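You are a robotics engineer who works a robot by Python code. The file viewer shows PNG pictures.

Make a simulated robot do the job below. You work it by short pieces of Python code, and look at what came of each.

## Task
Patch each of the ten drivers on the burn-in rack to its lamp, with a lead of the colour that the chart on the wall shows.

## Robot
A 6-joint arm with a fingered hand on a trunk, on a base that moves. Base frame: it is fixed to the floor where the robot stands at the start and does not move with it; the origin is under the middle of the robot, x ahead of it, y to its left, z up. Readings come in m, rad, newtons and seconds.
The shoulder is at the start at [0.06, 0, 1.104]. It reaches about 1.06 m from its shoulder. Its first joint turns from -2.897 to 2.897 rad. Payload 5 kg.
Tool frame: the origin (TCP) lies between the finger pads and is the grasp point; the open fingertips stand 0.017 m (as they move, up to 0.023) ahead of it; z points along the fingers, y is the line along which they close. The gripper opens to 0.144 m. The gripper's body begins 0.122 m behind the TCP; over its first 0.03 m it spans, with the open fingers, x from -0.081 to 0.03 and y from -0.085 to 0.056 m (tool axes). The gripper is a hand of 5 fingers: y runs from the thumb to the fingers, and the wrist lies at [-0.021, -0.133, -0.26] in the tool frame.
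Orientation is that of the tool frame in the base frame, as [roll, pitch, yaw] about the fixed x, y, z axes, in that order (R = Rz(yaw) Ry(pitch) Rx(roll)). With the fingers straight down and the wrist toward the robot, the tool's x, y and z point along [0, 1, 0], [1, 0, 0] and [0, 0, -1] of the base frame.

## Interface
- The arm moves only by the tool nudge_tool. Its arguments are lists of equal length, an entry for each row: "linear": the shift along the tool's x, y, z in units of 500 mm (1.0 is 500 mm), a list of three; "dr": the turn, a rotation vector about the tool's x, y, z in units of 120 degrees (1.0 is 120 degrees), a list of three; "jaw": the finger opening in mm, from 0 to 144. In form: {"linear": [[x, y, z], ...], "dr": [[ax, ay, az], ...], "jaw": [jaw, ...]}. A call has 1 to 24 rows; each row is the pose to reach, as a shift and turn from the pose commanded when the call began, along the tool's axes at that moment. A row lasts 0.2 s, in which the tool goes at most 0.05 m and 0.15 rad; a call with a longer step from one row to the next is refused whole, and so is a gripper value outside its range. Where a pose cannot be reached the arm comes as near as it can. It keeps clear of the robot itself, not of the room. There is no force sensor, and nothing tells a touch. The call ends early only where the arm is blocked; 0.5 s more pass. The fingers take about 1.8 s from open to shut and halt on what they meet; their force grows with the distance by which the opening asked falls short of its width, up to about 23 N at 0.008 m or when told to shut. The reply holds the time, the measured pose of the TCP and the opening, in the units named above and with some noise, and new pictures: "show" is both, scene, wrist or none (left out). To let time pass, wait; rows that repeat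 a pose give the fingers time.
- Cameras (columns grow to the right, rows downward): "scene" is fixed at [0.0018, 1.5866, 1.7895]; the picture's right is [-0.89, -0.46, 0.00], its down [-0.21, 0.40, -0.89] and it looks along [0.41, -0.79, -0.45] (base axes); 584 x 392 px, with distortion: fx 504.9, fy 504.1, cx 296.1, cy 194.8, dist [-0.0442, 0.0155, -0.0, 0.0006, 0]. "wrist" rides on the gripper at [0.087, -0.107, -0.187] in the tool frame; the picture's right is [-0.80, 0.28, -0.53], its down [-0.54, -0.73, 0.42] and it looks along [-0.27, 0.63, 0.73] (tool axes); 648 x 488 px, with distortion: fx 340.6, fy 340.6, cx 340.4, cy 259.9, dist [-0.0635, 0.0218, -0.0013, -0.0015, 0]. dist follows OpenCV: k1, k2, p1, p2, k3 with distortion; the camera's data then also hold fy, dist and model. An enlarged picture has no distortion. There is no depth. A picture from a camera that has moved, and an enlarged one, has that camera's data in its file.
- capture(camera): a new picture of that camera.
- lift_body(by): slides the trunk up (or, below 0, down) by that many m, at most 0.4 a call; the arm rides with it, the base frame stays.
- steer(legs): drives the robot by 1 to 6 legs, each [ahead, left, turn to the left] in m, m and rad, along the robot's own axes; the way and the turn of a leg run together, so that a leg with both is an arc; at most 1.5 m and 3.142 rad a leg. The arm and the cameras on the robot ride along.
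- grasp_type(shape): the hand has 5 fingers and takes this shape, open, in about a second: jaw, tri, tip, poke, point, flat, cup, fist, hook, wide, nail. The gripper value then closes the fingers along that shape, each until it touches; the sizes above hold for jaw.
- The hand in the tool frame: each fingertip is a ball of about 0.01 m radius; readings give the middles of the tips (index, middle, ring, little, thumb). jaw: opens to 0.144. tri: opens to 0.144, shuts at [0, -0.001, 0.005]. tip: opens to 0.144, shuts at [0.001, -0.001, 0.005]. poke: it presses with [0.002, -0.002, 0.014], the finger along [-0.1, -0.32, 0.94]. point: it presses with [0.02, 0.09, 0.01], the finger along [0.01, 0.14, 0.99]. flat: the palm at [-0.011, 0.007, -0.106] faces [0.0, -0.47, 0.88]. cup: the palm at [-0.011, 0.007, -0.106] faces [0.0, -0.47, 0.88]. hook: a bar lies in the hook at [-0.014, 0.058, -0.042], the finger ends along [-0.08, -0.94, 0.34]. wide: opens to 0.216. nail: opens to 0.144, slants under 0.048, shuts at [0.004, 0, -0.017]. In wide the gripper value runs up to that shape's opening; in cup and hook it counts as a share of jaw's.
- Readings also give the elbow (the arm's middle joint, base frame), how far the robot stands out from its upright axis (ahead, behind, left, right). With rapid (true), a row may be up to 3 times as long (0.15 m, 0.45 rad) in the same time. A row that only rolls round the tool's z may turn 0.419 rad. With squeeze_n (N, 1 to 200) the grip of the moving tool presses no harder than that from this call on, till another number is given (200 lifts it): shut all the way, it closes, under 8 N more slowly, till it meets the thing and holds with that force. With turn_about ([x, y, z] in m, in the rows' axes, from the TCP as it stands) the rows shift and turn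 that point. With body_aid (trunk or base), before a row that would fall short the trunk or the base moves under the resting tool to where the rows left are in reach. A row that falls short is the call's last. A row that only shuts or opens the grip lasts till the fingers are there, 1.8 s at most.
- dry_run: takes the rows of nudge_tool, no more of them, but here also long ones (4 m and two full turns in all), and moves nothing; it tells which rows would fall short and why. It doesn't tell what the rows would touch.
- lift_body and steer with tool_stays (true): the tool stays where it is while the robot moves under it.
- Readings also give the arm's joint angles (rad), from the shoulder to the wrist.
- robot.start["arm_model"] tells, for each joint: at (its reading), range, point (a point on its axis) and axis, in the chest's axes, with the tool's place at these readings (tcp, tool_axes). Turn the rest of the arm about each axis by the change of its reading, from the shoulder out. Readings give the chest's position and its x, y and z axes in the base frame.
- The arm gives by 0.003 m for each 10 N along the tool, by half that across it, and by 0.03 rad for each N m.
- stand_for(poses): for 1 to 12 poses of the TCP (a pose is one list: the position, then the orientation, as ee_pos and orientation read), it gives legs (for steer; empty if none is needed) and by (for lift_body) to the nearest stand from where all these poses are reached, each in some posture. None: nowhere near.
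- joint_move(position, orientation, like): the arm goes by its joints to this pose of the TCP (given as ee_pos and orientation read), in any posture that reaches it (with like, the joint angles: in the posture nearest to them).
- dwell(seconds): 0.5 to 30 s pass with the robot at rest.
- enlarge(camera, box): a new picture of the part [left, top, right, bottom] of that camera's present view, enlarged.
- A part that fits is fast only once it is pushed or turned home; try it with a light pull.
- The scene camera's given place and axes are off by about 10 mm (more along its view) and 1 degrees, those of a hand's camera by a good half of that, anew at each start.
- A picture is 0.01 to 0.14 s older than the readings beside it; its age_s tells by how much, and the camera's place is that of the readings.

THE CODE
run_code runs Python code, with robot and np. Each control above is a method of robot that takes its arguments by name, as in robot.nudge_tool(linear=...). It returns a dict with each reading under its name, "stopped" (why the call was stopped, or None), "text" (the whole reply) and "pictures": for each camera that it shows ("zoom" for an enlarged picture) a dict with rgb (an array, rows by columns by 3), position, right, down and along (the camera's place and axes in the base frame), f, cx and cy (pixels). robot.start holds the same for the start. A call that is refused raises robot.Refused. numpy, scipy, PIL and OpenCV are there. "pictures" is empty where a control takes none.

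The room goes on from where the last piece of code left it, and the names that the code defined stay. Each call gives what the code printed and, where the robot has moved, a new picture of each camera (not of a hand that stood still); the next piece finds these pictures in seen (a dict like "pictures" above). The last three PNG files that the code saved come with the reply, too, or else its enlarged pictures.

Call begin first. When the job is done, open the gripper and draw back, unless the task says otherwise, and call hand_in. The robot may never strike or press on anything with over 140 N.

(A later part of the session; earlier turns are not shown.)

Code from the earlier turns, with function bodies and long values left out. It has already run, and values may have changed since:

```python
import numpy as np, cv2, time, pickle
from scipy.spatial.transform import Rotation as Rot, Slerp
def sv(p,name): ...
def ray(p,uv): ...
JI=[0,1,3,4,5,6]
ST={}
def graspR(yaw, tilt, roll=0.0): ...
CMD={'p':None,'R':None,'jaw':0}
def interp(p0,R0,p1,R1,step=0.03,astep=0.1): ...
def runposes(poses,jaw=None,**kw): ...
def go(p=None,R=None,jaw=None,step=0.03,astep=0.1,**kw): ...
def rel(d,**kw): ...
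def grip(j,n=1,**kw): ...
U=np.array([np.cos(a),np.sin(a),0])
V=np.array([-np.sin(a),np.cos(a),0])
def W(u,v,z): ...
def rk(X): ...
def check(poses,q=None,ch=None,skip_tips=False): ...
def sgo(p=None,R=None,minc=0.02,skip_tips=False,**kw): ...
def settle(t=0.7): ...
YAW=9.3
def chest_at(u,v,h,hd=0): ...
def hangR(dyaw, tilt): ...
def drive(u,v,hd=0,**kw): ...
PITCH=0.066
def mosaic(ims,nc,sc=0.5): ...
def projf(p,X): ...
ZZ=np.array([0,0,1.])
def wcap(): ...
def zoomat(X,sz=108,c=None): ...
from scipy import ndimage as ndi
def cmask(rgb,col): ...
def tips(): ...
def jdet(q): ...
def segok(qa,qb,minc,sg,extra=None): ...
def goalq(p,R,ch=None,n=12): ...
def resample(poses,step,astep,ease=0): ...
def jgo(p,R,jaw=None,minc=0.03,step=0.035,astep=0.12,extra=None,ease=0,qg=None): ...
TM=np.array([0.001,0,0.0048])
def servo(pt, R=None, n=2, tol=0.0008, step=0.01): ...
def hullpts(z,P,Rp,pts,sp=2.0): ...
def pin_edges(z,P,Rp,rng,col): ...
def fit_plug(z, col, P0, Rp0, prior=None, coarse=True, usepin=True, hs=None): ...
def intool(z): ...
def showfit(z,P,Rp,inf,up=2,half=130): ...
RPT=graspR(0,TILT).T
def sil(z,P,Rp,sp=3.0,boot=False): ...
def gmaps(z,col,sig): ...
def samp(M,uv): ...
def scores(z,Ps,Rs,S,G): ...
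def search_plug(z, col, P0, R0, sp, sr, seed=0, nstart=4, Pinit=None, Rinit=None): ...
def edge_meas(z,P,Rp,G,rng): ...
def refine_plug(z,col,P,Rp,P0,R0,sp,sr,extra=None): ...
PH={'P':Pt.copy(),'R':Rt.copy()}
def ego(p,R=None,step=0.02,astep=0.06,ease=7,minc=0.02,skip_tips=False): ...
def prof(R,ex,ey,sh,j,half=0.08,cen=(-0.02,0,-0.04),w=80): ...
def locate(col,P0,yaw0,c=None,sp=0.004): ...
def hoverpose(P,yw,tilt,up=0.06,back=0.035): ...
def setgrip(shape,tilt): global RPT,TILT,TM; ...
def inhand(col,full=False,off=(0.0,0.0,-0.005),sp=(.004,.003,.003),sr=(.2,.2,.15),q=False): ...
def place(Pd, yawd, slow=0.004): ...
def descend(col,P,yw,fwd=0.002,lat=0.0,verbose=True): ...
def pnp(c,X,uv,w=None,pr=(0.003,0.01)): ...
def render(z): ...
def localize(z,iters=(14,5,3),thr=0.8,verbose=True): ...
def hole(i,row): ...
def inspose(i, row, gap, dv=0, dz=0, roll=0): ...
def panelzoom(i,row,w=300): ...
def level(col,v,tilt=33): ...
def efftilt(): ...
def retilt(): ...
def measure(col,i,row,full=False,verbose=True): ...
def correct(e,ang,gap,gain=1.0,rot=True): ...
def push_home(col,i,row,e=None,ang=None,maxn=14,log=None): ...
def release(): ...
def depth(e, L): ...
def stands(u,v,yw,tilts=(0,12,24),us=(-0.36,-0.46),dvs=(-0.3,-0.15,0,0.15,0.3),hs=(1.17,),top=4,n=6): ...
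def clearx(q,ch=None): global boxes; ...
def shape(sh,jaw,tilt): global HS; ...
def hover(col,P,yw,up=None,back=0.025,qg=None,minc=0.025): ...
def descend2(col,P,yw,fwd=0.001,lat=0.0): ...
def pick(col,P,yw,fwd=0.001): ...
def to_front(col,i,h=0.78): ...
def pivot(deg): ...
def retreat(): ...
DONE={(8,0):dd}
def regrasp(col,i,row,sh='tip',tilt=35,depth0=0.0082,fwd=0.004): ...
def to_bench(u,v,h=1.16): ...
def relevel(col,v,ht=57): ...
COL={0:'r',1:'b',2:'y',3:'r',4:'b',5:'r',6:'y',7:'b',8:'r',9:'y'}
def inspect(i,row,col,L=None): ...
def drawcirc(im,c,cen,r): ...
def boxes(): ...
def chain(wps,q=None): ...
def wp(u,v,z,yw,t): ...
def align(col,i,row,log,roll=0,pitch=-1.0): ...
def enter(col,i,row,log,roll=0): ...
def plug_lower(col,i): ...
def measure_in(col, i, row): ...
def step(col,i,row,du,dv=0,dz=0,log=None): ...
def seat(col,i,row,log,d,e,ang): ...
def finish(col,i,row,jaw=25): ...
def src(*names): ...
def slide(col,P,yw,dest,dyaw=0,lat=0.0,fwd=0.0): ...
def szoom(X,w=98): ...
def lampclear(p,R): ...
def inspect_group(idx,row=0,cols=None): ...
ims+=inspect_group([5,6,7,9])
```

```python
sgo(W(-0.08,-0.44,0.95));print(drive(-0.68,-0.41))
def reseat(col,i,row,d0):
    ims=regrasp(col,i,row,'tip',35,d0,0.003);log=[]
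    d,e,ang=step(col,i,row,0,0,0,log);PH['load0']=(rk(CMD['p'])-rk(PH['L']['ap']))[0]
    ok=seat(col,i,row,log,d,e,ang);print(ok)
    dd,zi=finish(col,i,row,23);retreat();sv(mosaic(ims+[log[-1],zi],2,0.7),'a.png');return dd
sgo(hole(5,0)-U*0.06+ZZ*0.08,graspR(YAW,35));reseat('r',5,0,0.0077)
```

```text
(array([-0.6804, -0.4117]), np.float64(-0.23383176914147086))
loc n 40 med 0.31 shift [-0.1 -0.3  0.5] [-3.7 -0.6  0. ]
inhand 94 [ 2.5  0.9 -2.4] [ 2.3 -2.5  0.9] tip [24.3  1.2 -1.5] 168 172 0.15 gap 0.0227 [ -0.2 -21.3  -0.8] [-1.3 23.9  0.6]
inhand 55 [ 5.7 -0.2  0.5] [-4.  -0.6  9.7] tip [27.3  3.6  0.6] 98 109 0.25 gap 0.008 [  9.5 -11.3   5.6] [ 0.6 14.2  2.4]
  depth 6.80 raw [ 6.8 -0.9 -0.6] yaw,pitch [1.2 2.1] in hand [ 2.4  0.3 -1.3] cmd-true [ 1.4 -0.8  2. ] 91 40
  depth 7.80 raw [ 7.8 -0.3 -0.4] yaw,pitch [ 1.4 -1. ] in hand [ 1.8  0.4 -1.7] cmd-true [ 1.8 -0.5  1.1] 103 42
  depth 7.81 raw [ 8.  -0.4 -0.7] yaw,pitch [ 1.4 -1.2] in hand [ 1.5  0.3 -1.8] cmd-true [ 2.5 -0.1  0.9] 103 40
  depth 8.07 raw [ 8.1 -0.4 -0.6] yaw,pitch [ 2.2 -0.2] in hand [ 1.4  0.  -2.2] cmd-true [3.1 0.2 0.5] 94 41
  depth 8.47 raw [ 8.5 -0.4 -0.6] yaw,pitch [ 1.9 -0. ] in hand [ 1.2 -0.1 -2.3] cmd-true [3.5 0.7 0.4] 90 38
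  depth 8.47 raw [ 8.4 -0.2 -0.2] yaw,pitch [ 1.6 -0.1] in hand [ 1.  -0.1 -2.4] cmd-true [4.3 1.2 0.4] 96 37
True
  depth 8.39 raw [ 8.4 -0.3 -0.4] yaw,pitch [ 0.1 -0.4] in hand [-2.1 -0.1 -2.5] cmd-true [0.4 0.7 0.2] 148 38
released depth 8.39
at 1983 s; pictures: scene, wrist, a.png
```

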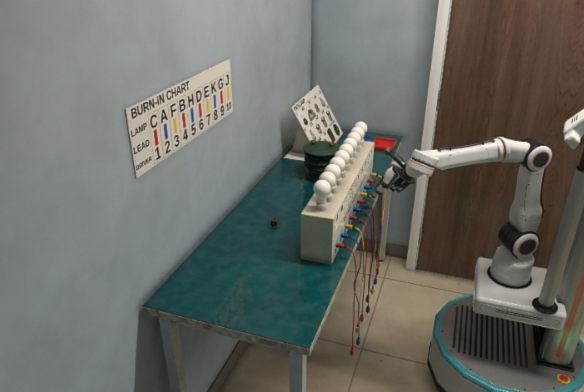

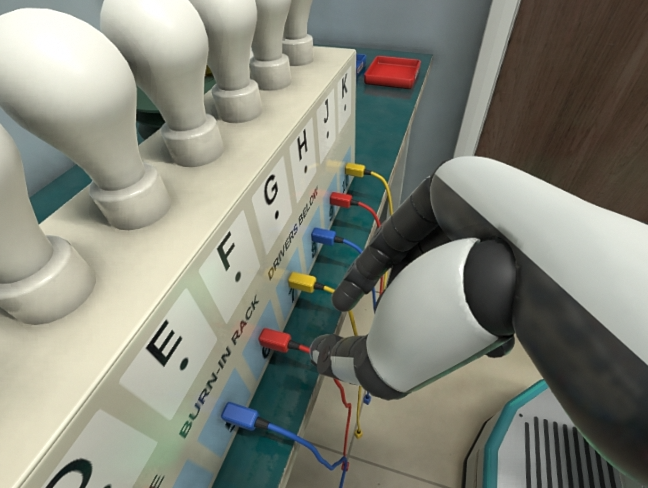

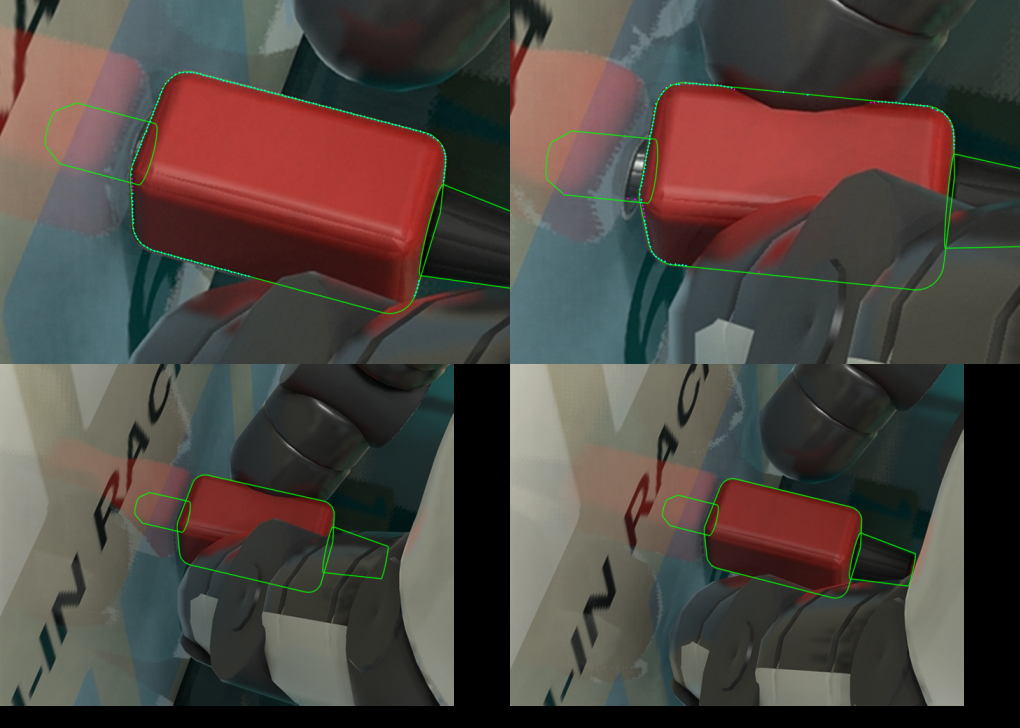

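```python
def tipsmm():
    a,b=tips();return ST['finger_gap'],(RPT.T@(a-TM)*1e3).round(1),(RPT.T@(b-TM)*1e3).round(1)
def regrasp(col,i,row,sh='tip',tilt=35,depth0=0.0082,fwd=0.004,sq=10):
    R=graspR(YAW,tilt)
    if ST['shape']!=sh: sgo(hole(i,row)-U*0.09+ZZ*0.07,R)
    shape(sh,24,tilt);Pc=hole(i,row)-U*(0.0219-depth0);G=Pc-U*fwd-V*0.0005-R@TM
    sgo(G+ZZ*0.035-U*0.015,R,minc=0.003);go(G+ZZ*0.008-U*0.003,step=0.008);settle();L=localize(wcap());rel(G-L['ap']-ZZ*0.001,step=0.004);settle()
    a=inhand(col,True,off=(fwd,0.0005,0));grip(0,1,squeeze_n=3);grip(0,2);print(3,tipsmm());grip(0,3,squeeze_n=6);print(6,tipsmm());grip(0,3,squeeze_n=sq);print(sq,tipsmm());settle();b=inhand(col,True,off=(fwd,0.001,0));return [a,b]
sgo(hole(4,0)-U*0.06+ZZ*0.08,graspR(YAW,35));reseat('b',4,0,0.0079)
```

```text
loc n 43 med 0.26 shift [-0.6  0.2 -0.3] [-0.5  0.1 -0.8]
inhand 92 [3.9 1.1 1.1] [ 1.1 -2.9  0.3] tip [25.8  1.2  2.2] 196 203 0.19 gap 0.0241 [  0.3 -22.2  -0.6] [-1.  23.1  1.5]
3 (0.0087, array([  1. , -12.8,   0.2]), array([-1.7, 17.1,  1.2]))
6 (0.0059, array([  1. , -12.8,   0.2]), array([-1. , 17.6,  0.2]))
10 (0.0062, array([  1.2, -13.1,   0.4]), array([-0.8, 15.7, -1. ]))
inhand 76 [4.1 0.8 0.9] [ 1.5 -3.6  1.1] tip [25.9  1.1  2.3] 149 152 0.21 gap 0.0062 [  1.2 -13.1   0.4] [-1.5 16.4  0.8]
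  depth 8.16 raw [ 8.3 -0.1 -0.3] yaw,pitch [1.  3.5] in hand [3.9 1.  1.4] cmd-true [-0.7  0.8  1.2] 148 45
  depth 8.17 raw [ 8.3 -0.  -0.3] yaw,pitch [1.6 2.3] in hand [3.5 0.9 1.1] cmd-true [-0.1  1.1  1.3] 150 43
  depth 8.17 raw [ 8.3  0.1 -0.2] yaw,pitch [2.2 2. ] in hand [3.1 0.7 0.8] cmd-true [0.5 1.6 1.3] 149 44
  depth 8.24 raw [ 8.4  0.  -0.4] yaw,pitch [2.5 1.5] in hand [3.1 0.6 0.7] cmd-true [1.4 2.2 1.5] 150 45
  depth 8.33 raw [ 8.4  0.  -0.4] yaw,pitch [2.2 1.3] in hand [ 2.8 -0.   0.6] cmd-true [2.  2.4 1.6] 145 44
True
  depth 8.34 raw [ 8.3 -0.  -0.2] yaw,pitch [ 0.3 -0.1] in hand [ 0.  -1.1 -0.2] cmd-true [-1.4  0.9  0.5] 206 40
released depth 8.34
at 2006 s; pictures: scene, wrist, a.png
```

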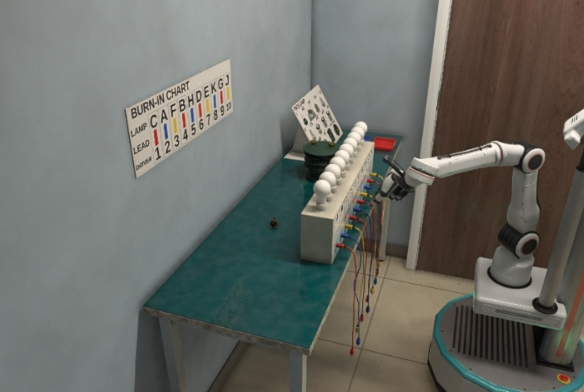

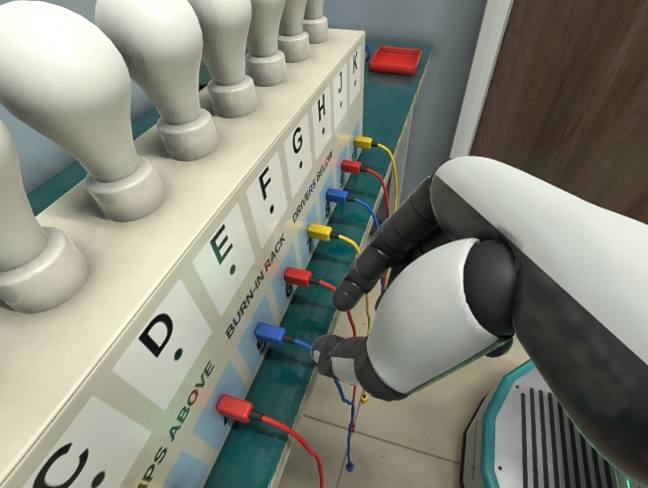

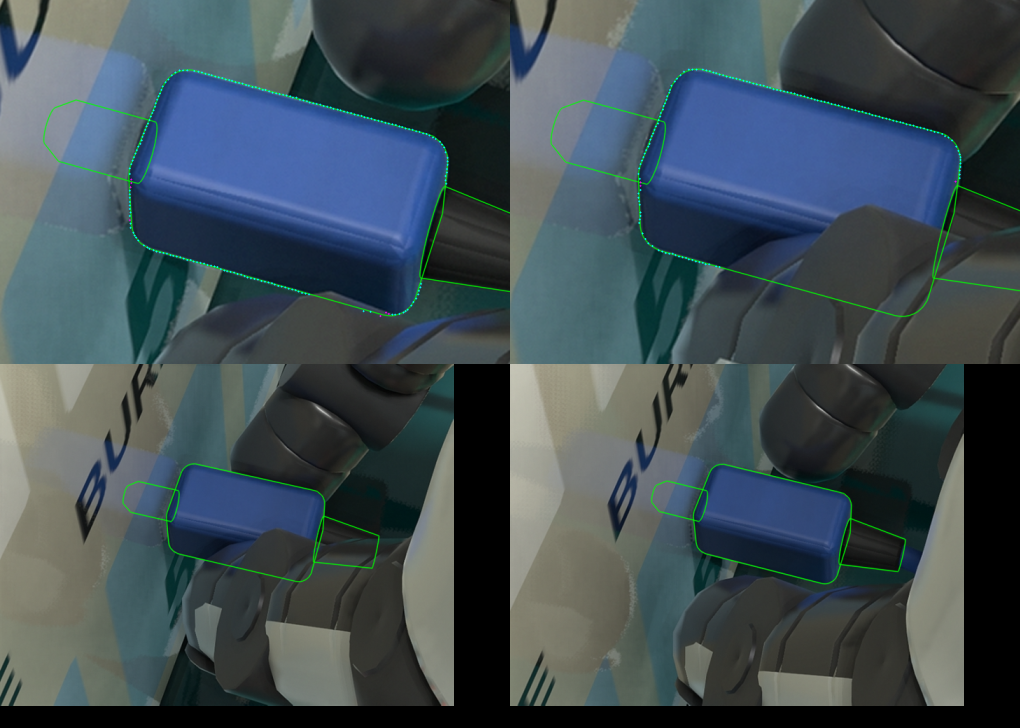

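```python
def chain2(wps,q,ch,start):
    p0,R0=start
    for p,R in wps:
        ps=interp(p0,R0,p,R,0.02,0.06);s=check(ps,q,ch,skip_tips=True);q=s['q'];p0,R0=p,R;print(rk(p).round(2),q[JI].round(2),'err',s['err'],'jump',s['jump'],'mg',s['margin'],s['clear'],'det',round(jdet(q),2))
    return q
def blend(Ra,Rb,t): return Slerp([0,1],Rot.from_matrix([Ra,Rb]))(t).as_matrix()
def RU(a): return Rot.from_rotvec(U*np.radians(a)).as_matrix()
T2=38
RH=hangR(YAW-90,T2);RI=graspR(YAW,T2)
print((RU(30)@RH@graspR(0,T2).T)[:,0]@np.array([U,V,ZZ]).T)
for h in (0.68,0.75,0.82):
  for bv in (-0.1,0.0):
    print('h',h,'bv',bv)
    ch=chest_at(-0.68,bv,h);p=W(-0.075,0,0.42);s=goalq(p,RH,ch)
    if not s: print('none');continue
    chain2([(p,RH),(W(-0.13,0.09,0.50),RU(15)@RH),(W(-0.18,0.13,0.66),blend(RU(30)@RH,RI,0.35)),(W(-0.17,0.06,0.85),blend(RU(30)@RH,RI,0.85)),(W(-0.1,-0.1,0.93),RI),(W(-0.02,-0.132,0.932),RI)],s[0],ch,(p+V*0.01,RH))
sv(szoom(W(-0.075,-0.2,0.5),130),'a.png')
```

```text
[ 0.     0.5   -0.866]
h 0.68 bv -0.1
[-0.07 -0.    0.42] [-0.62  0.7   1.9  -1.75  1.25  1.03] err 0.0 jump 0.0 mg 0.67 (0.1452, 'table', 17) det 1.41
[-0.13  0.09  0.5 ] [-0.75  0.4   1.98 -1.45  1.17  0.98] err 0.0 jump 0.05 mg 0.59 (0.0908, 'table', 12) det 1.3
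[-0.18  0.13  0.66] [-0.84 -0.02  2.05 -1.33  1.38  1.4 ] err 0.0 jump 0.03 mg 0.43 (0.0593, 'table', 2) det 1.17
[-0.17  0.06  0.85] [-0.8  -0.18  1.81 -1.51  1.9   1.73] err 0.0 jump 0.03 mg 0.27 (0.0752, 'table', 1) det 1.09
[-0.1  -0.1   0.93] [-0.37 -0.21  1.66 -1.36  1.68  1.68] err 0.0 jump 0.04 mg 0.23 (0.0933, 'rack', 0) det 1.08
[-0.02 -0.13  0.93] [-0.23 -0.02  1.47 -1.27  1.56  1.64] err 0.0 jump 0.04 mg 0.28 (0.0133, 'rack', 0) det 1.23
h 0.68 bv 0.0
[-0.07 -0.    0.42] [-0.44  0.62  2.06 -1.92  1.14  1.16] err 0.0 jump 0.0 mg 0.5 (0.1452, 'table', 17) det 1.17
[-0.13  0.09  0.5 ] [-0.57  0.27  2.18 -1.55  1.01  1.05] err 0.0 jump 0.05 mg 0.39 (0.0908, 'table', 12) det 0.98
[-0.18  0.13  0.66] [-0.65 -0.21  2.24 -1.3   1.21  1.34] err 0.0 jump 0.04 mg 0.24 (0.0593, 'table', 2) det 0.87
[-0.17  0.06  0.85] [-0.58 -0.36  1.97 -1.41  1.69  1.67] err 0.0 jump 0.03 mg 0.09 (0.0752, 'table', 1) det 0.94
[-0.1  -0.1   0.93] [-0.1  -0.27  1.72 -1.17  1.44  1.58] err 0.0 jump 0.05 mg 0.09 (0.0933, 'rack', 0) det 1.01
[-0.02 -0.13  0.93] [-0.   -0.05  1.5  -1.1   1.35  1.54] err 0.0 jump 0.05 mg 0.22 (0.0133, 'rack', 0) det 1.18
h 0.75 bv -0.1
[-0.07 -0.    0.42] [-0.62  0.86  1.84 -1.8   1.23  1.16] err 0.0 jump 0.0 mg 0.73 (0.1442, 'table', 34) det 1.41
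[-0.13  0.09  0.5 ] [-0.75  0.54  1.98 -1.52  1.1   1.16] err 0.0 jump 0.05 mg 0.58 (0.0908, 'table', 12) det 1.26
[-0.18  0.13  0.66] [-0.84  0.07  2.13 -1.35  1.25  1.6 ] err 0.0 jump 0.04 mg 0.43 (0.0593, 'table', 2) det 1.1
[-0.17  0.06  0.85] [-0.8  -0.17  1.97 -1.45  1.76  1.93] err 0.0 jump 0.03 mg 0.28 (0.0752, 'table', 1) det 1.11
[-0.1  -0.1   0.93] [-0.37 -0.23  1.85 -1.33  1.54  1.87] err 0.0 jump 0.04 mg 0.21 (0.0933, 'rack', 0) det 1.09
[-0.02 -0.13  0.93] [-0.23 -0.04  1.67 -1.25  1.41  1.83] err 0.0 jump 0.04 mg 0.25 (0.0133, 'rack', 0) det 1.27
h 0.75 bv 0.0
[-0.07 -0.    0.42] [-0.44  0.79  2.01 -2.    1.15  1.3 ] err 0.0 jump 0.0 mg 0.56 (0.1411, 'table', 34) det 1.2
[-0.13  0.09  0.5 ] [-0.57  0.43  2.18 -1.68  0.97  1.28] err 0.0 jump 0.05 mg 0.38 (0.0908, 'table', 12) det 0.95
[-0.18  0.13  0.66] [-0.65 -0.11  2.33 -1.37  1.08  1.58] err 0.0 jump 0.04 mg 0.23 (0.0593, 'table', 2) det 0.78
[-0.17  0.06  0.85] [-0.58 -0.35  2.13 -1.38  1.55  1.87] err 0.0 jump 0.03 mg 0.1 (0.0752, 'table', 1) det 0.9
[-0.1  -0.1   0.93] [-0.1  -0.3   1.91 -1.17  1.29  1.76] err 0.0 jump 0.05 mg 0.08 (0.0933, 'rack', 0) det 0.97
[-0.02 -0.13  0.93] [-0.   -0.08  1.7  -1.11  1.2   1.72] err 0.0 jump 0.05 mg 0.2 (0.0133, 'rack', 0) det 1.17
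h 0.82 bv -0.1
[-0.07 -0.    0.42] [-0.62  1.03  1.75 -1.85  1.22  1.26] err 0.0 jump 0.0 mg 0.82 (0.1403, 'table', 34) det 1.41
[-0.13  0.09  0.5 ] [-0.75  0.7   1.95 -1.6   1.06  1.33] err 0.0 jump 0.05 mg 0.62 (0.0908, 'table', 12) det 1.24
[-0.18  0.13  0.66] [-0.84  0.19  2.19 -1.41  1.15  1.82] err 0.0 jump 0.04 mg 0.38 (0.0593, 'table', 2) det 1.04
[-0.17  0.06  0.85] [-0.8  -0.12  2.1  -1.41  1.61  2.14] err 0.0 jump 0.03 mg 0.33 (0.0752, 'table', 1) det 1.09
[-0.1  -0.1   0.93] [-0.37 -0.22  2.02 -1.32  1.41  2.06] err 0.0 jump 0.04 mg 0.22 (0.0933, 'rack', 0) det 1.05
[-0.02 -0.13  0.93] [-0.23 -0.04  1.83 -1.27  1.28  2.02] err 0.0 jump 0.04 mg 0.26 (0.0133, 'rack', 0) det 1.23
h 0.82 bv 0.0
[-0.07 -0.    0.42] [-0.44  0.98  1.91 -2.07  1.17  1.41] err 0.0 jump 0.0 mg 0.65 (0.1329, 'table', 33) det 1.23
[-0.13  0.09  0.5 ] [-0.57  0.61  2.15 -1.81  0.95  1.49] err 0.0 jump 0.05 mg 0.42 (0.0908, 'table', 12) det 0.96
[-0.18  0.13  0.66] [-0.65  0.03  2.39 -1.5   0.98  1.86] err 0.0 jump 0.04 mg 0.17 (0.0593, 'table', 2) det 0.7
[-0.17  0.06  0.85] [-0.58 -0.31  2.27 -1.38  1.42  2.08] err 0.0 jump 0.03 mg 0.14 (0.0752, 'table', 1) det 0.84
[-0.1  -0.1   0.93] [-0.1  -0.29  2.08 -1.2   1.15  1.96] err 0.0 jump 0.05 mg 0.11 (0.0933, 'rack', 0) det 0.89
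[-0.02 -0.13  0.93] [-0.   -0.07  1.86 -1.16  1.06  1.92] err 0.0 jump 0.05 mg 0.2 (0.0133, 'rack', 0) det 1.09
at 2006 s; pictures: a.png
```

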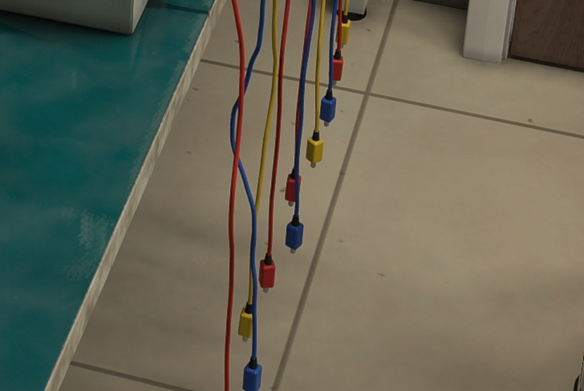

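```python
sgo(W(-0.15,rk(CMD['p'])[1],0.95),RI);print(drive(-0.68,-0.15));shape('tip',40,T2)
def path(wps,step=0.025,astep=0.08,ease=4,minc=0.02,jaw=None):
    ps=[];p0,R0=CMD['p'],CMD['R']
    for p,R in wps: ps+=interp(p0,R0,np.array(p,float),R,0.01,0.03);p0,R0=np.array(p,float),R
    P=np.array([CMD['p']]+[p for p,R in ps]);n=len(P)
    Ps=ndi.gaussian_filter1d(np.vstack([2*P[0]-P[:0:-1],P,2*P[-1]-P[-2::-1]]),2.0,axis=0,mode='nearest')[n-1:2*n-1] if n>8 else P
    ps=[(Ps[k+1],ps[k][1]) for k in range(len(ps))];ps[-1]=(p0,R0)
    poses=resample(ps,step,astep,ease);s=check(poses,skip_tips=True);assert s['err']<1e-3 and s['jump']<0.4 and s['clear'][0]>minc and s['margin']>0.05,s
    return runposes(poses,jaw)
path([(W(-0.17,0.06,0.88),blend(RH,RI,0.85)),(W(-0.2,0.14,0.68),blend(RH,RI,0.3)),(W(-0.10,0.13,0.50),RH)]);settle();print(ST['q'],ST['stopped']);c=wcap();sv(c,'a.png')
```

```text
(array([-0.6795, -0.1471]), np.float64(-0.4057191076807163))
[-0.888  0.88   0.     1.497 -1.567  1.529  0.766] None
at 2019 s; pictures: scene, wrist, a.png
```

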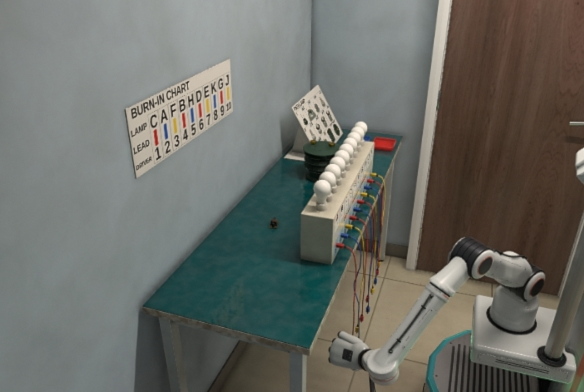

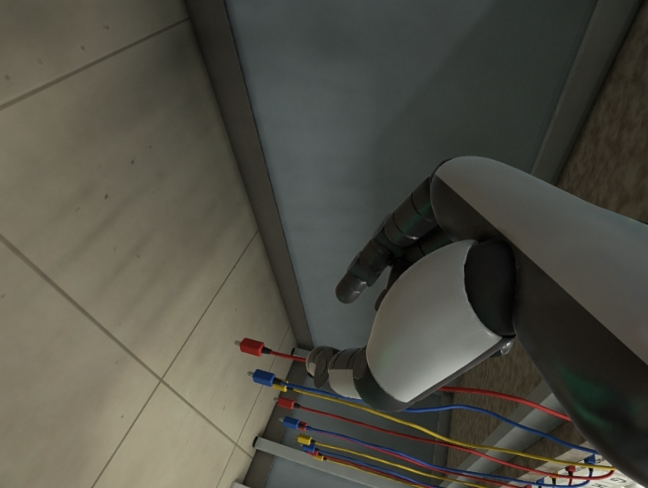

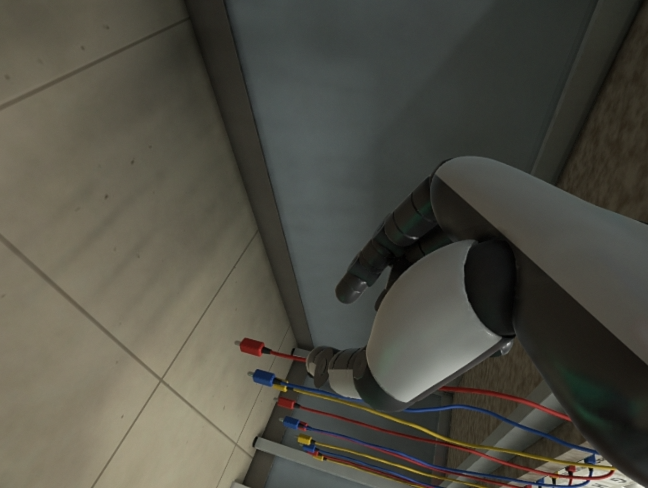

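```python
RHP=RH@graspR(0,T2).T   # nominal pose of a hanging plug: x down, z to the left
def blobs(c,col):
    m=cv2.morphologyEx(cmask(c['rgb'],col).astype(np.uint8),cv2.MORPH_OPEN,np.ones((6,6),np.uint8));n,lab,st,ce=cv2.connectedComponentsWithStats(m)
    return [(ce[k],st[k,4]) for k in range(1,n) if st[k,4]>40]
def hfit(col,P0,R0=None,full=True,sp=(.003,.004,.004),sr=(.45,.12,.12),verbose=True,nstart=4):
    c=wcap();z=zoomat(P0,108,c);R0=RHP if R0 is None else R0
    m=cv2.morphologyEx(cmask(z['rgb'],col).astype(np.uint8),cv2.MORPH_OPEN,cv2.getStructuringElement(cv2.MORPH_ELLIPSE,(37,37)));n,lab,st,ce=cv2.connectedComponentsWithStats(m)
    P1=np.array(P0)
    if n>1 and full:
        uv=projf(z,P0);k=min(range(1,n),key=lambda k:np.linalg.norm(ce[k]-uv)-0.5*np.sqrt(st[k,4]));o,d=ray(z,ce[k]);P1=o+d*np.linalg.norm(P0-o)
    best=None
    for rl in ((-30,0,30) if full else (0,)):
        R1=R0@Rot.from_euler('x',rl,degrees=True).as_matrix();s_r=(.25,sr[1],sr[2])
        P,Rp,sc=search_plug(z,col,P1,R1,sp,s_r,nstart=2)
        if best is None or sc>best[0]:best=(sc,P,Rp,R1)
    sc,P,Rp,R1=best;P,Rp,inf=refine_plug(z,col,P,Rp,P,Rp,[.01]*3,[.3,.15,.15])
    rv=Rot.from_matrix(RHP.T@Rp).as_euler('xyz',degrees=True)
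    if abs(rv[0])>45: Rp=Rp@Rot.from_euler('x',-90*np.round(rv[0]/90),degrees=True).as_matrix();rv=Rot.from_matrix(RHP.T@Rp).as_euler('xyz',degrees=True)
    if verbose: print('hfit',round(sc),(rk(P)*1e3).round(1),rv.round(1),inf['inl'],inf['n'],'t',ST['t'])
    return P,Rp,showfit(z,P,Rp,inf,1,130),inf
def hguess(col,i,c=None):
    c=c or wcap();X=W(-0.075,-PITCH*i,0.41);uv=projf(c,X);bs=blobs(c,col);b=min(bs,key=lambda b:np.linalg.norm(b[0]-uv)-2*np.sqrt(b[1]));o,d=ray(c,b[0]);return o+d*((X-o)@V)/(d@V)
P=hguess('r',0);print(rk(P));ims=[];Rp=None
for k in range(4):
    P,Rp,im,inf=hfit('r',P,Rp,full=k<2);ims.append(im)
sv(mosaic(ims,4,1),'a.png')
```

```text
[-0.0829  0.      0.3838]
hfit 95 [-82.8   1.4 383.6] [14.9  0.1 -0.1] 162 173 t 2019.0
hfit 95 [-83.    1.7 383.7] [14.5  0.4 -0.1] 160 171 t 2019.0
hfit 95 [-83.1   1.9 383.9] [14.5  0.5 -0.1] 161 171 t 2019.0
hfit 95 [-83.    1.7 383.7] [14.4  0.4 -0.1] 162 172 t 2019.0
at 2019 s; pictures: a.png
```

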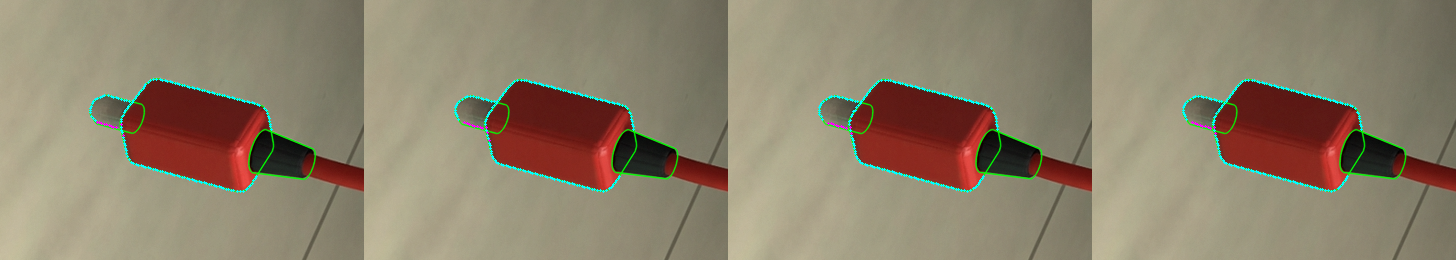

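```python
def hpose(P,Rp,lim=22):
    rv=Rot.from_matrix(RHP.T@Rp).as_euler('xyz',degrees=True)
    ax=Rp[:,0];R1=RHP@Rot.from_euler('x',np.clip(rv[0],-lim,lim),degrees=True).as_matrix();w=np.cross(R1[:,0],ax);R1=Rot.from_rotvec(w).as_matrix()@R1
    return R1   # plug-aligned frame that the hand takes
FW=0.003
def happroach(col,P,Rp):
    shape('tip',34,T2);R1=hpose(P,Rp);R=R1@RPT.T
    G=P-R1[:,0]*FW-R@TM
    ego(G+R1[:,2]*0.04-R1[:,0]*0.025+R[:,1]*0.005,R,ease=2,minc=0.01);settle(1.0)
    P,Rp,im,inf=hfit(col,P,Rp,False);ims=[im];R1=hpose(P,Rp);R=R1@RPT.T;c=wcap();G=P-R1[:,0]*FW-R@TM+(CMD['p']-c['ap'])
    ego(G+R1[:,2]*0.014,R,step=0.012,ease=1,minc=0.01);ego(G,R,step=0.006,ease=1,minc=0.01);settle(0.8)
    rl=Rot.from_matrix(R1.T@Rp).as_euler('xyz')[0]
    ims.append(inhand(col,True,off=(FW,0,0),sp=(.002,.003,.003),sr=(max(.2,abs(rl)),.08,.08)));return ims
ims=happroach('r',P,Rp);sv(mosaic(ims,2,0.8),'a.png')
```

```text
hfit 112 [-81.6  -0.6 382. ] [17.5 -0.2 -0.1] 196 208 t 2023.7
inhand 167 [1.8 1.6 2.3] [-0.7 -0.   0.1] tip [23.7  1.6  2.3] 255 278 0.2 gap 0.0321 [ -0.9 -26.7  -1.1] [-1.7 27.8  0.6]
at 2027 s; pictures: scene, wrist, a.png
```

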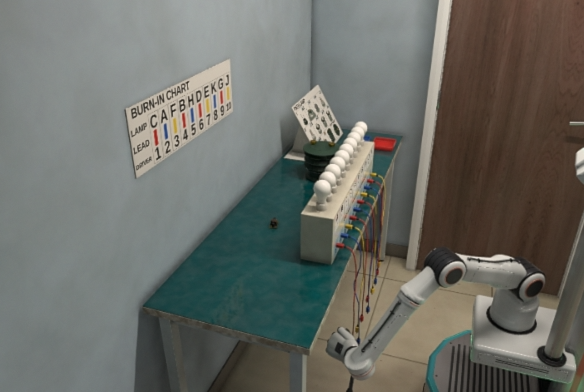

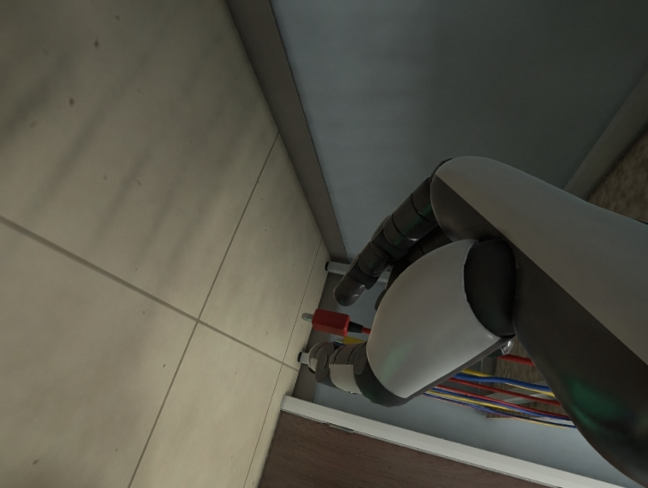

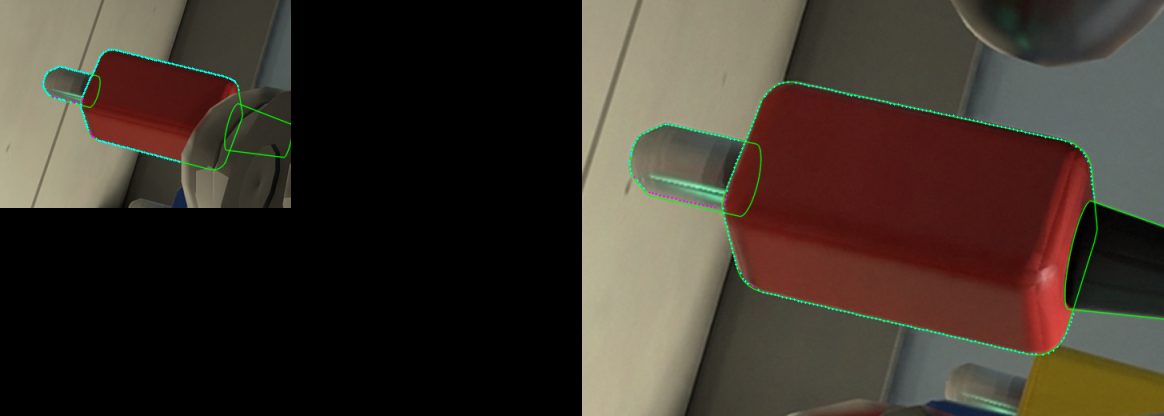

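```python
def hclose(col,sq=10):
    for k in range(2):
        d=RPT.T@(PH['P']-TM)-[FW,0.001,-0.0003];assert PH['inl']>80 and np.abs(d).max()<0.008,'plug not where expected'
        if np.abs(d).max()<0.001: break
        rel(CMD['R']@RPT@d,step=0.003);settle(0.6);inhand(col,False,off=(FW,0.001,0),sr=(.4,.1,.1))
    grip(20,1);grip(0,1,squeeze_n=3);grip(0,2);grip(0,3,squeeze_n=sq);settle(0.6)
    return inhand(col,True,off=(FW,0.001,0),sp=(.002,.002,.002),sr=(.3,.1,.1))
OFF=(0.003,0.001,-0.0005)
im=hclose('r');sv(im,'a.png');print(efftilt())
```

```text
inhand 165 [ 2.7  1.5 -0.3] [-1.1  0.   0.1] tip [24.6  1.6 -0.3] 256 277 0.21 gap 0.0321 [ -0.9 -26.7  -1.1] [-1.7 27.8  0.6]
inhand 47 [-0.1  3.4 -3.4] [-2.9  1.9 -2. ] tip [21.8  2.6 -4.1] 67 88 0.25 gap 0.0 [ 1.1 -6.   0.1] [-2.   9.1 -0.5]
39.880330305612034
at 2034 s; pictures: scene, wrist, a.png
```

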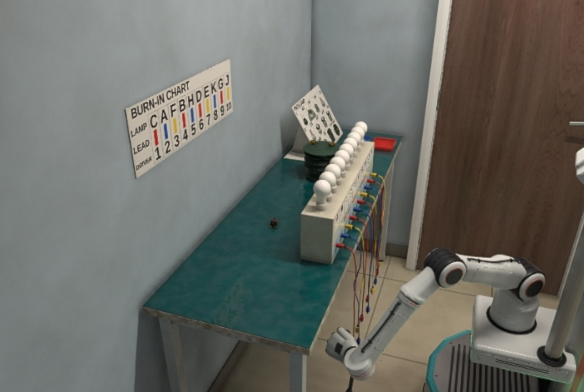

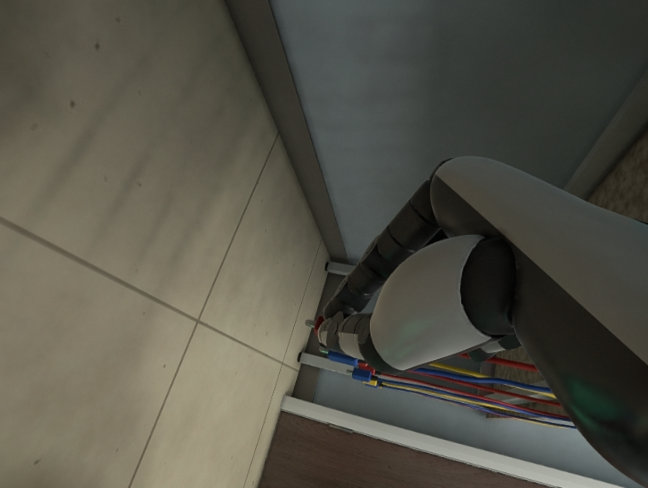

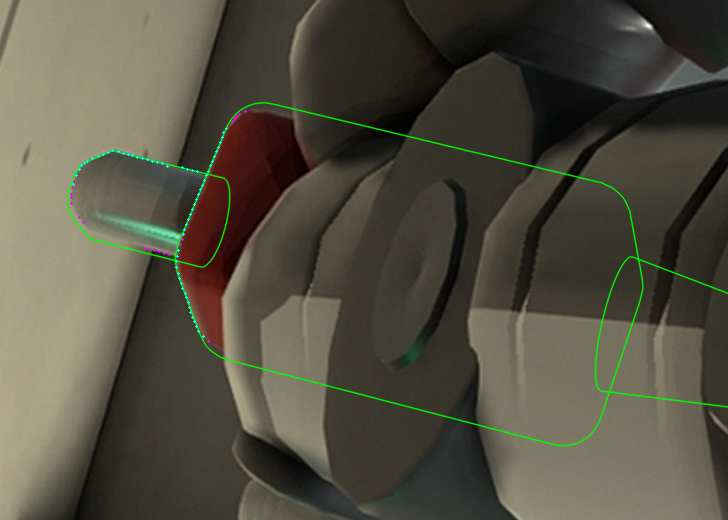

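```python
z0=szoom(W(-0.082,0,0.39),70)
rel(V*0.02+ZZ*0.003,step=0.005);settle();im=inhand('r',True,off=(0.001,0.002,-0.005),sp=(.004,.004,.008),sr=(.4,.1,.1));z1=szoom(W(-0.082,0,0.39),70);sv(mosaic([z0,z1],2,1),'b.png');sv(im,'a.png')
```

```text
inhand 49 [ 2.8 -3.2 -6.8] [-20.    2.3  -2. ] tip [24.7 -4.1 -7.5] 73 94 0.45 gap 0.0 [ 1.1 -5.7  0.9] [-1.7 12.1 -1.1]
at 2043 s; pictures: scene, wrist, b.png, a.png
```

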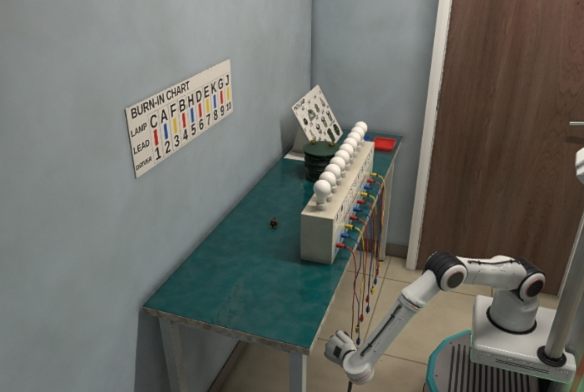

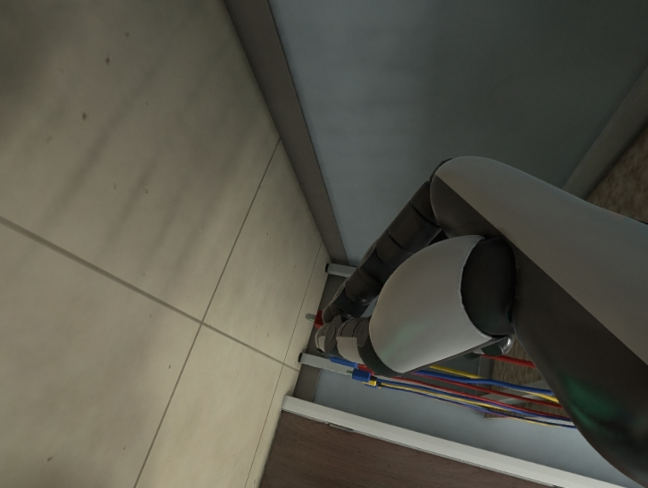

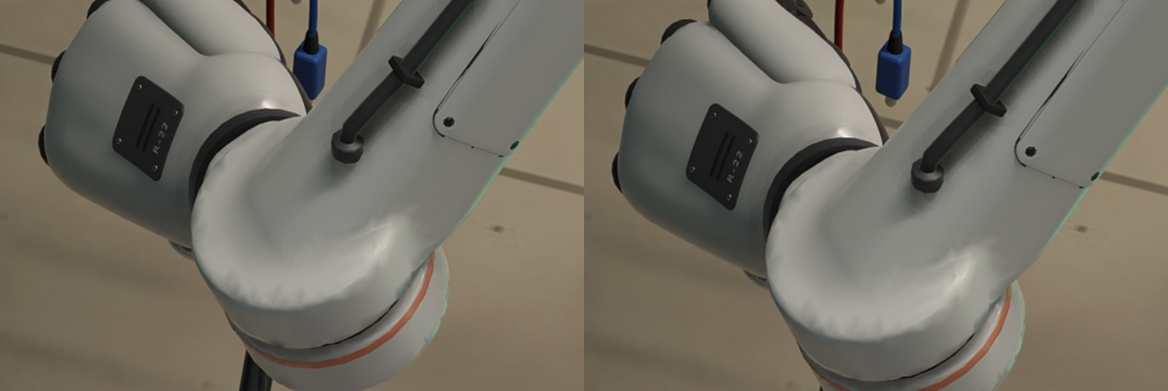

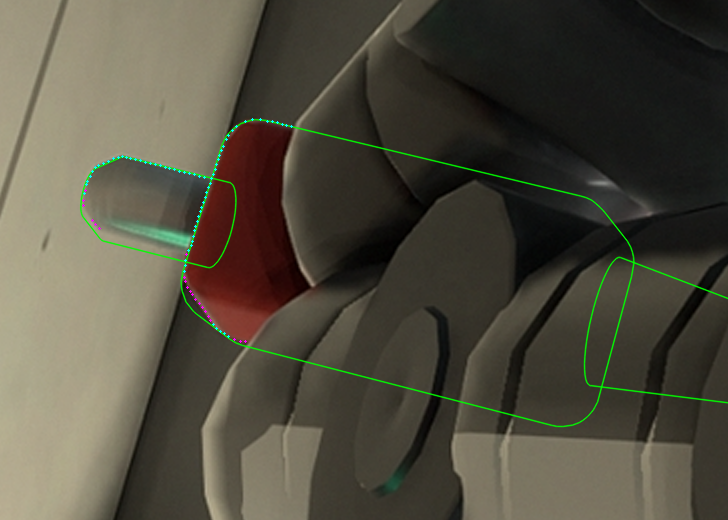

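```python
rel(-V*0.012-ZZ*0.003,step=0.004);grip(14,1);grip(34,1);settle(6)
for k in range(4):
    im=inhand('r',True,off=(0.003,0.002,0.003),sp=(.003,.005,.006),sr=(.4,.1,.1));settle(0.5)
sv(im,'a.png')
```

```text
inhand 145 [ 5.3 -7.3 -9.7] [-0.1 -0.5 -1.7] tip [27.2 -8.  -9.6] 244 263 0.19 gap 0.0363 [ -0.6 -26.7   0.7] [-1.9 27.9  0.7]
inhand 145 [ 5.3 -7.4 -9.7] [-0.2 -0.4 -1.7] tip [27.2 -8.  -9.6] 244 263 0.19 gap 0.0363 [ -0.6 -26.7   0.7] [-1.9 27.9  0.7]
inhand 146 [ 5.3 -7.4 -9.7] [-0.2 -0.5 -1.7] tip [27.2 -8.  -9.6] 245 264 0.19 gap 0.0363 [ -0.6 -26.7   0.7] [-1.9 27.9  0.7]
inhand 145 [ 5.3 -7.3 -9.7] [-0.3 -0.5 -1.6] tip [27.2 -8.  -9.6] 245 262 0.19 gap 0.0363 [ -0.6 -26.7   0.7] [-1.9 27.9  0.7]
at 2056 s; pictures: scene, wrist, a.png
```

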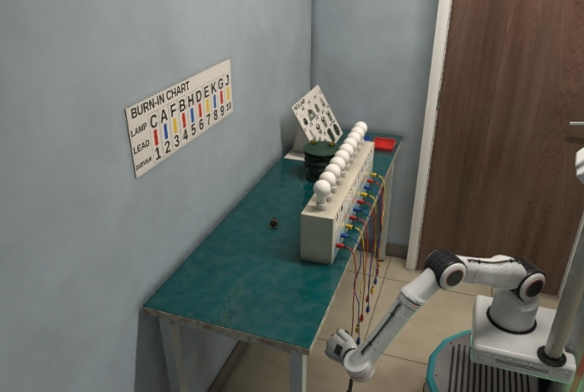

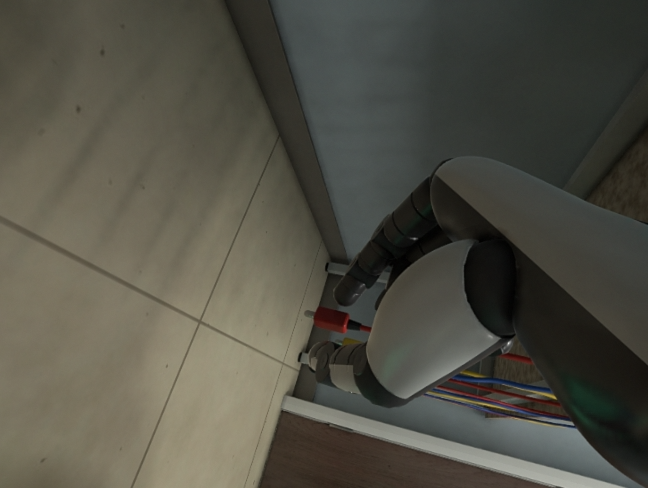

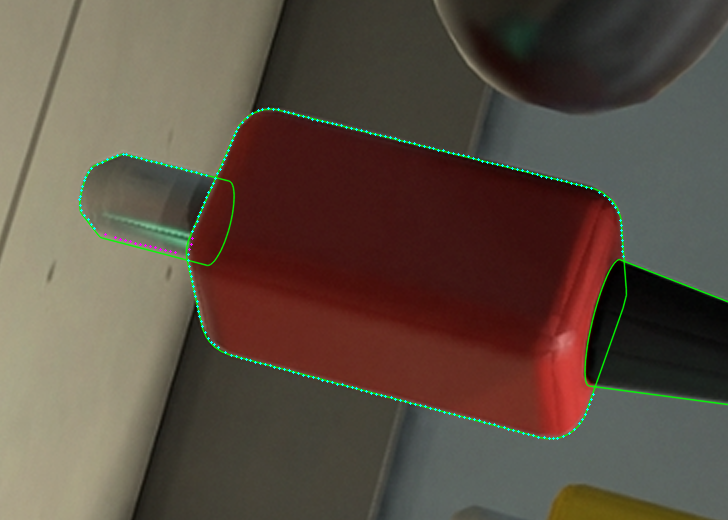

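```python
def hcentre(col,tgt=(0.003,0.001,0.0005)):
    for k in range(3):
        d=RPT.T@(PH['P']-TM)-np.array(tgt);assert PH['inl']>80 and np.abs(d).max()<0.012,'plug not where expected'
        if np.abs(d).max()<0.0008: break
        rel(CMD['R']@RPT@d,step=0.003);settle(0.6);inhand(col,True,off=tgt,sp=(.002,.002,.003),sr=(.4,.1,.1))
hcentre('r');ims=[]
for j in (20,16,12):
    grip(j,1,squeeze_n=200);grip(j,2);settle(0.5);ims.append(inhand('r',True,off=(0.003,0.001,0.0),sp=(.002,.003,.004),sr=(.3,.1,.1)))
sv(mosaic(ims,3,0.7),'a.png')
```

```text
inhand 163 [3.3 1.8 0.5] [-0.  -0.4 -1.6] tip [25.2  1.2  0.7] 256 276 0.21 gap 0.0363 [ -0.6 -26.7   0.7] [-1.9 27.9  0.7]
inhand 167 [3.2 0.7 0.7] [ 0.2 -0.4 -1.6] tip [25.1  0.1  0.9] 257 278 0.2 gap 0.0363 [ -0.6 -26.7   0.7] [-1.9 27.9  0.7]
inhand 155 [ 3.5 -1.5  3.9] [-14.6  -1.1  -1.5] tip [25.4 -2.   4.4] 256 261 0.22 gap 0.0192 [  0.2 -20.2  -0.2] [-2.1 21.5  1.3]
inhand 117 [3.4 0.1 0.2] [-5.8 -1.1 -1.2] tip [25.3 -0.3  0.7] 192 212 0.24 gap 0.0149 [ -0.7 -17.9  -0.9] [-1.7 18.8  0.9]
inhand 116 [3.6 0.2 0.1] [-5.8 -0.7  0.5] tip [25.5  0.4  0.3] 193 210 0.24 gap 0.0124 [  0.3 -14.9  -0.7] [-1.6 17.8  0.4]
at 2067 s; pictures: scene, wrist, a.png
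```

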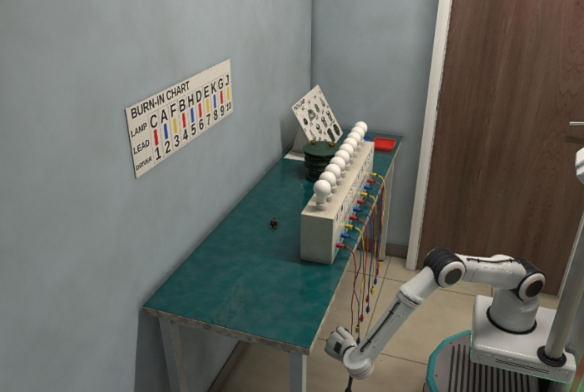

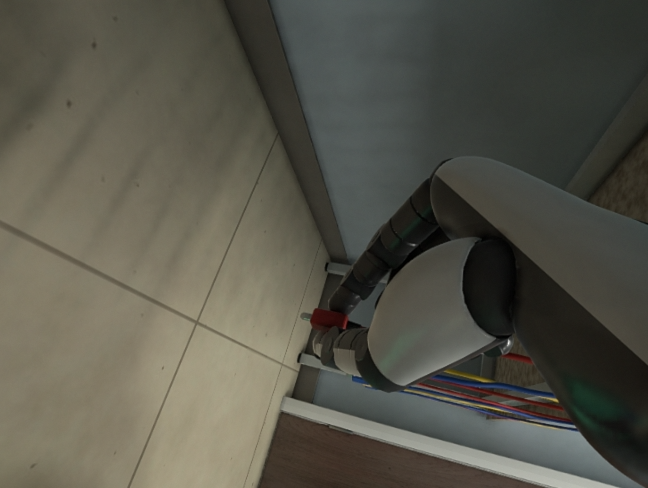

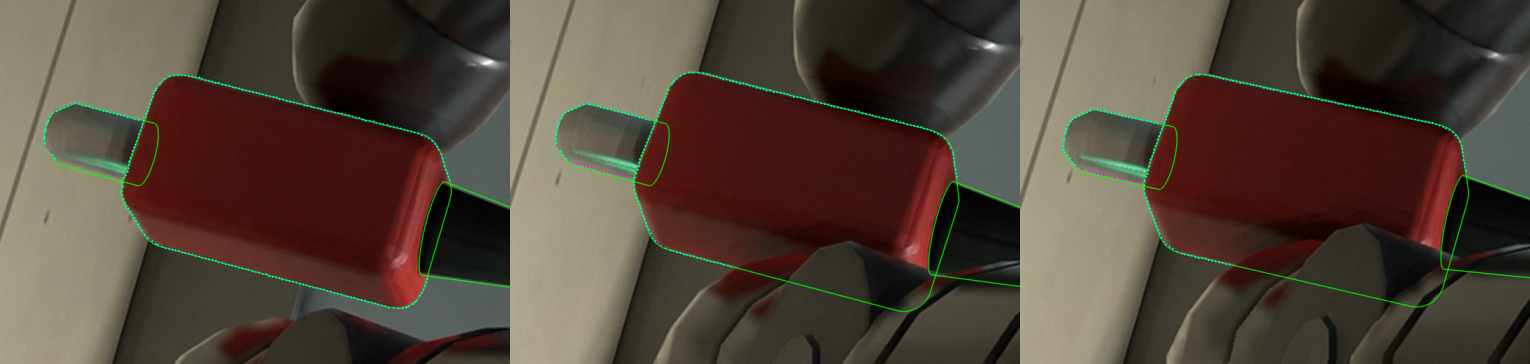

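```python
ims=[]
for j in (8.8,5.6):
    grip(j,1);grip(j,2);settle(1.0);ims.append(inhand('r',True,off=(0.003,0.001,0.0),sp=(.002,.003,.004),sr=(.3,.1,.1)))
settle(4);ims.append(inhand('r',True,off=(0.003,0.001,0.0),sp=(.002,.003,.004),sr=(.3,.1,.1)))
sv(mosaic(ims,3,0.7),'a.png')
```

```text
inhand 114 [ 3.9  0.6 -0.1] [-1.  -0.4  2.8] tip [25.8  1.6  0.1] 187 208 0.22 gap 0.008 [  1.  -14.8  -0.3] [-1.1 16.4  0.8]
inhand 113 [3.3 0.4 0.4] [-0.4 -0.5  3.5] tip [25.2  1.7  0.6] 195 212 0.29 gap 0.0103 [ -0.6 -12.8   0.7] [-1.6 15.1  0.1]
inhand 110 [3.7 0.5 0.2] [ 1.2 -0.3  2.2] tip [25.6  1.4  0.3] 180 211 0.25 gap 0.0089 [ -0.2 -14.1  -0.4] [-1.2 15.6  1.1]
at 2076 s; pictures: scene, wrist, a.png
```

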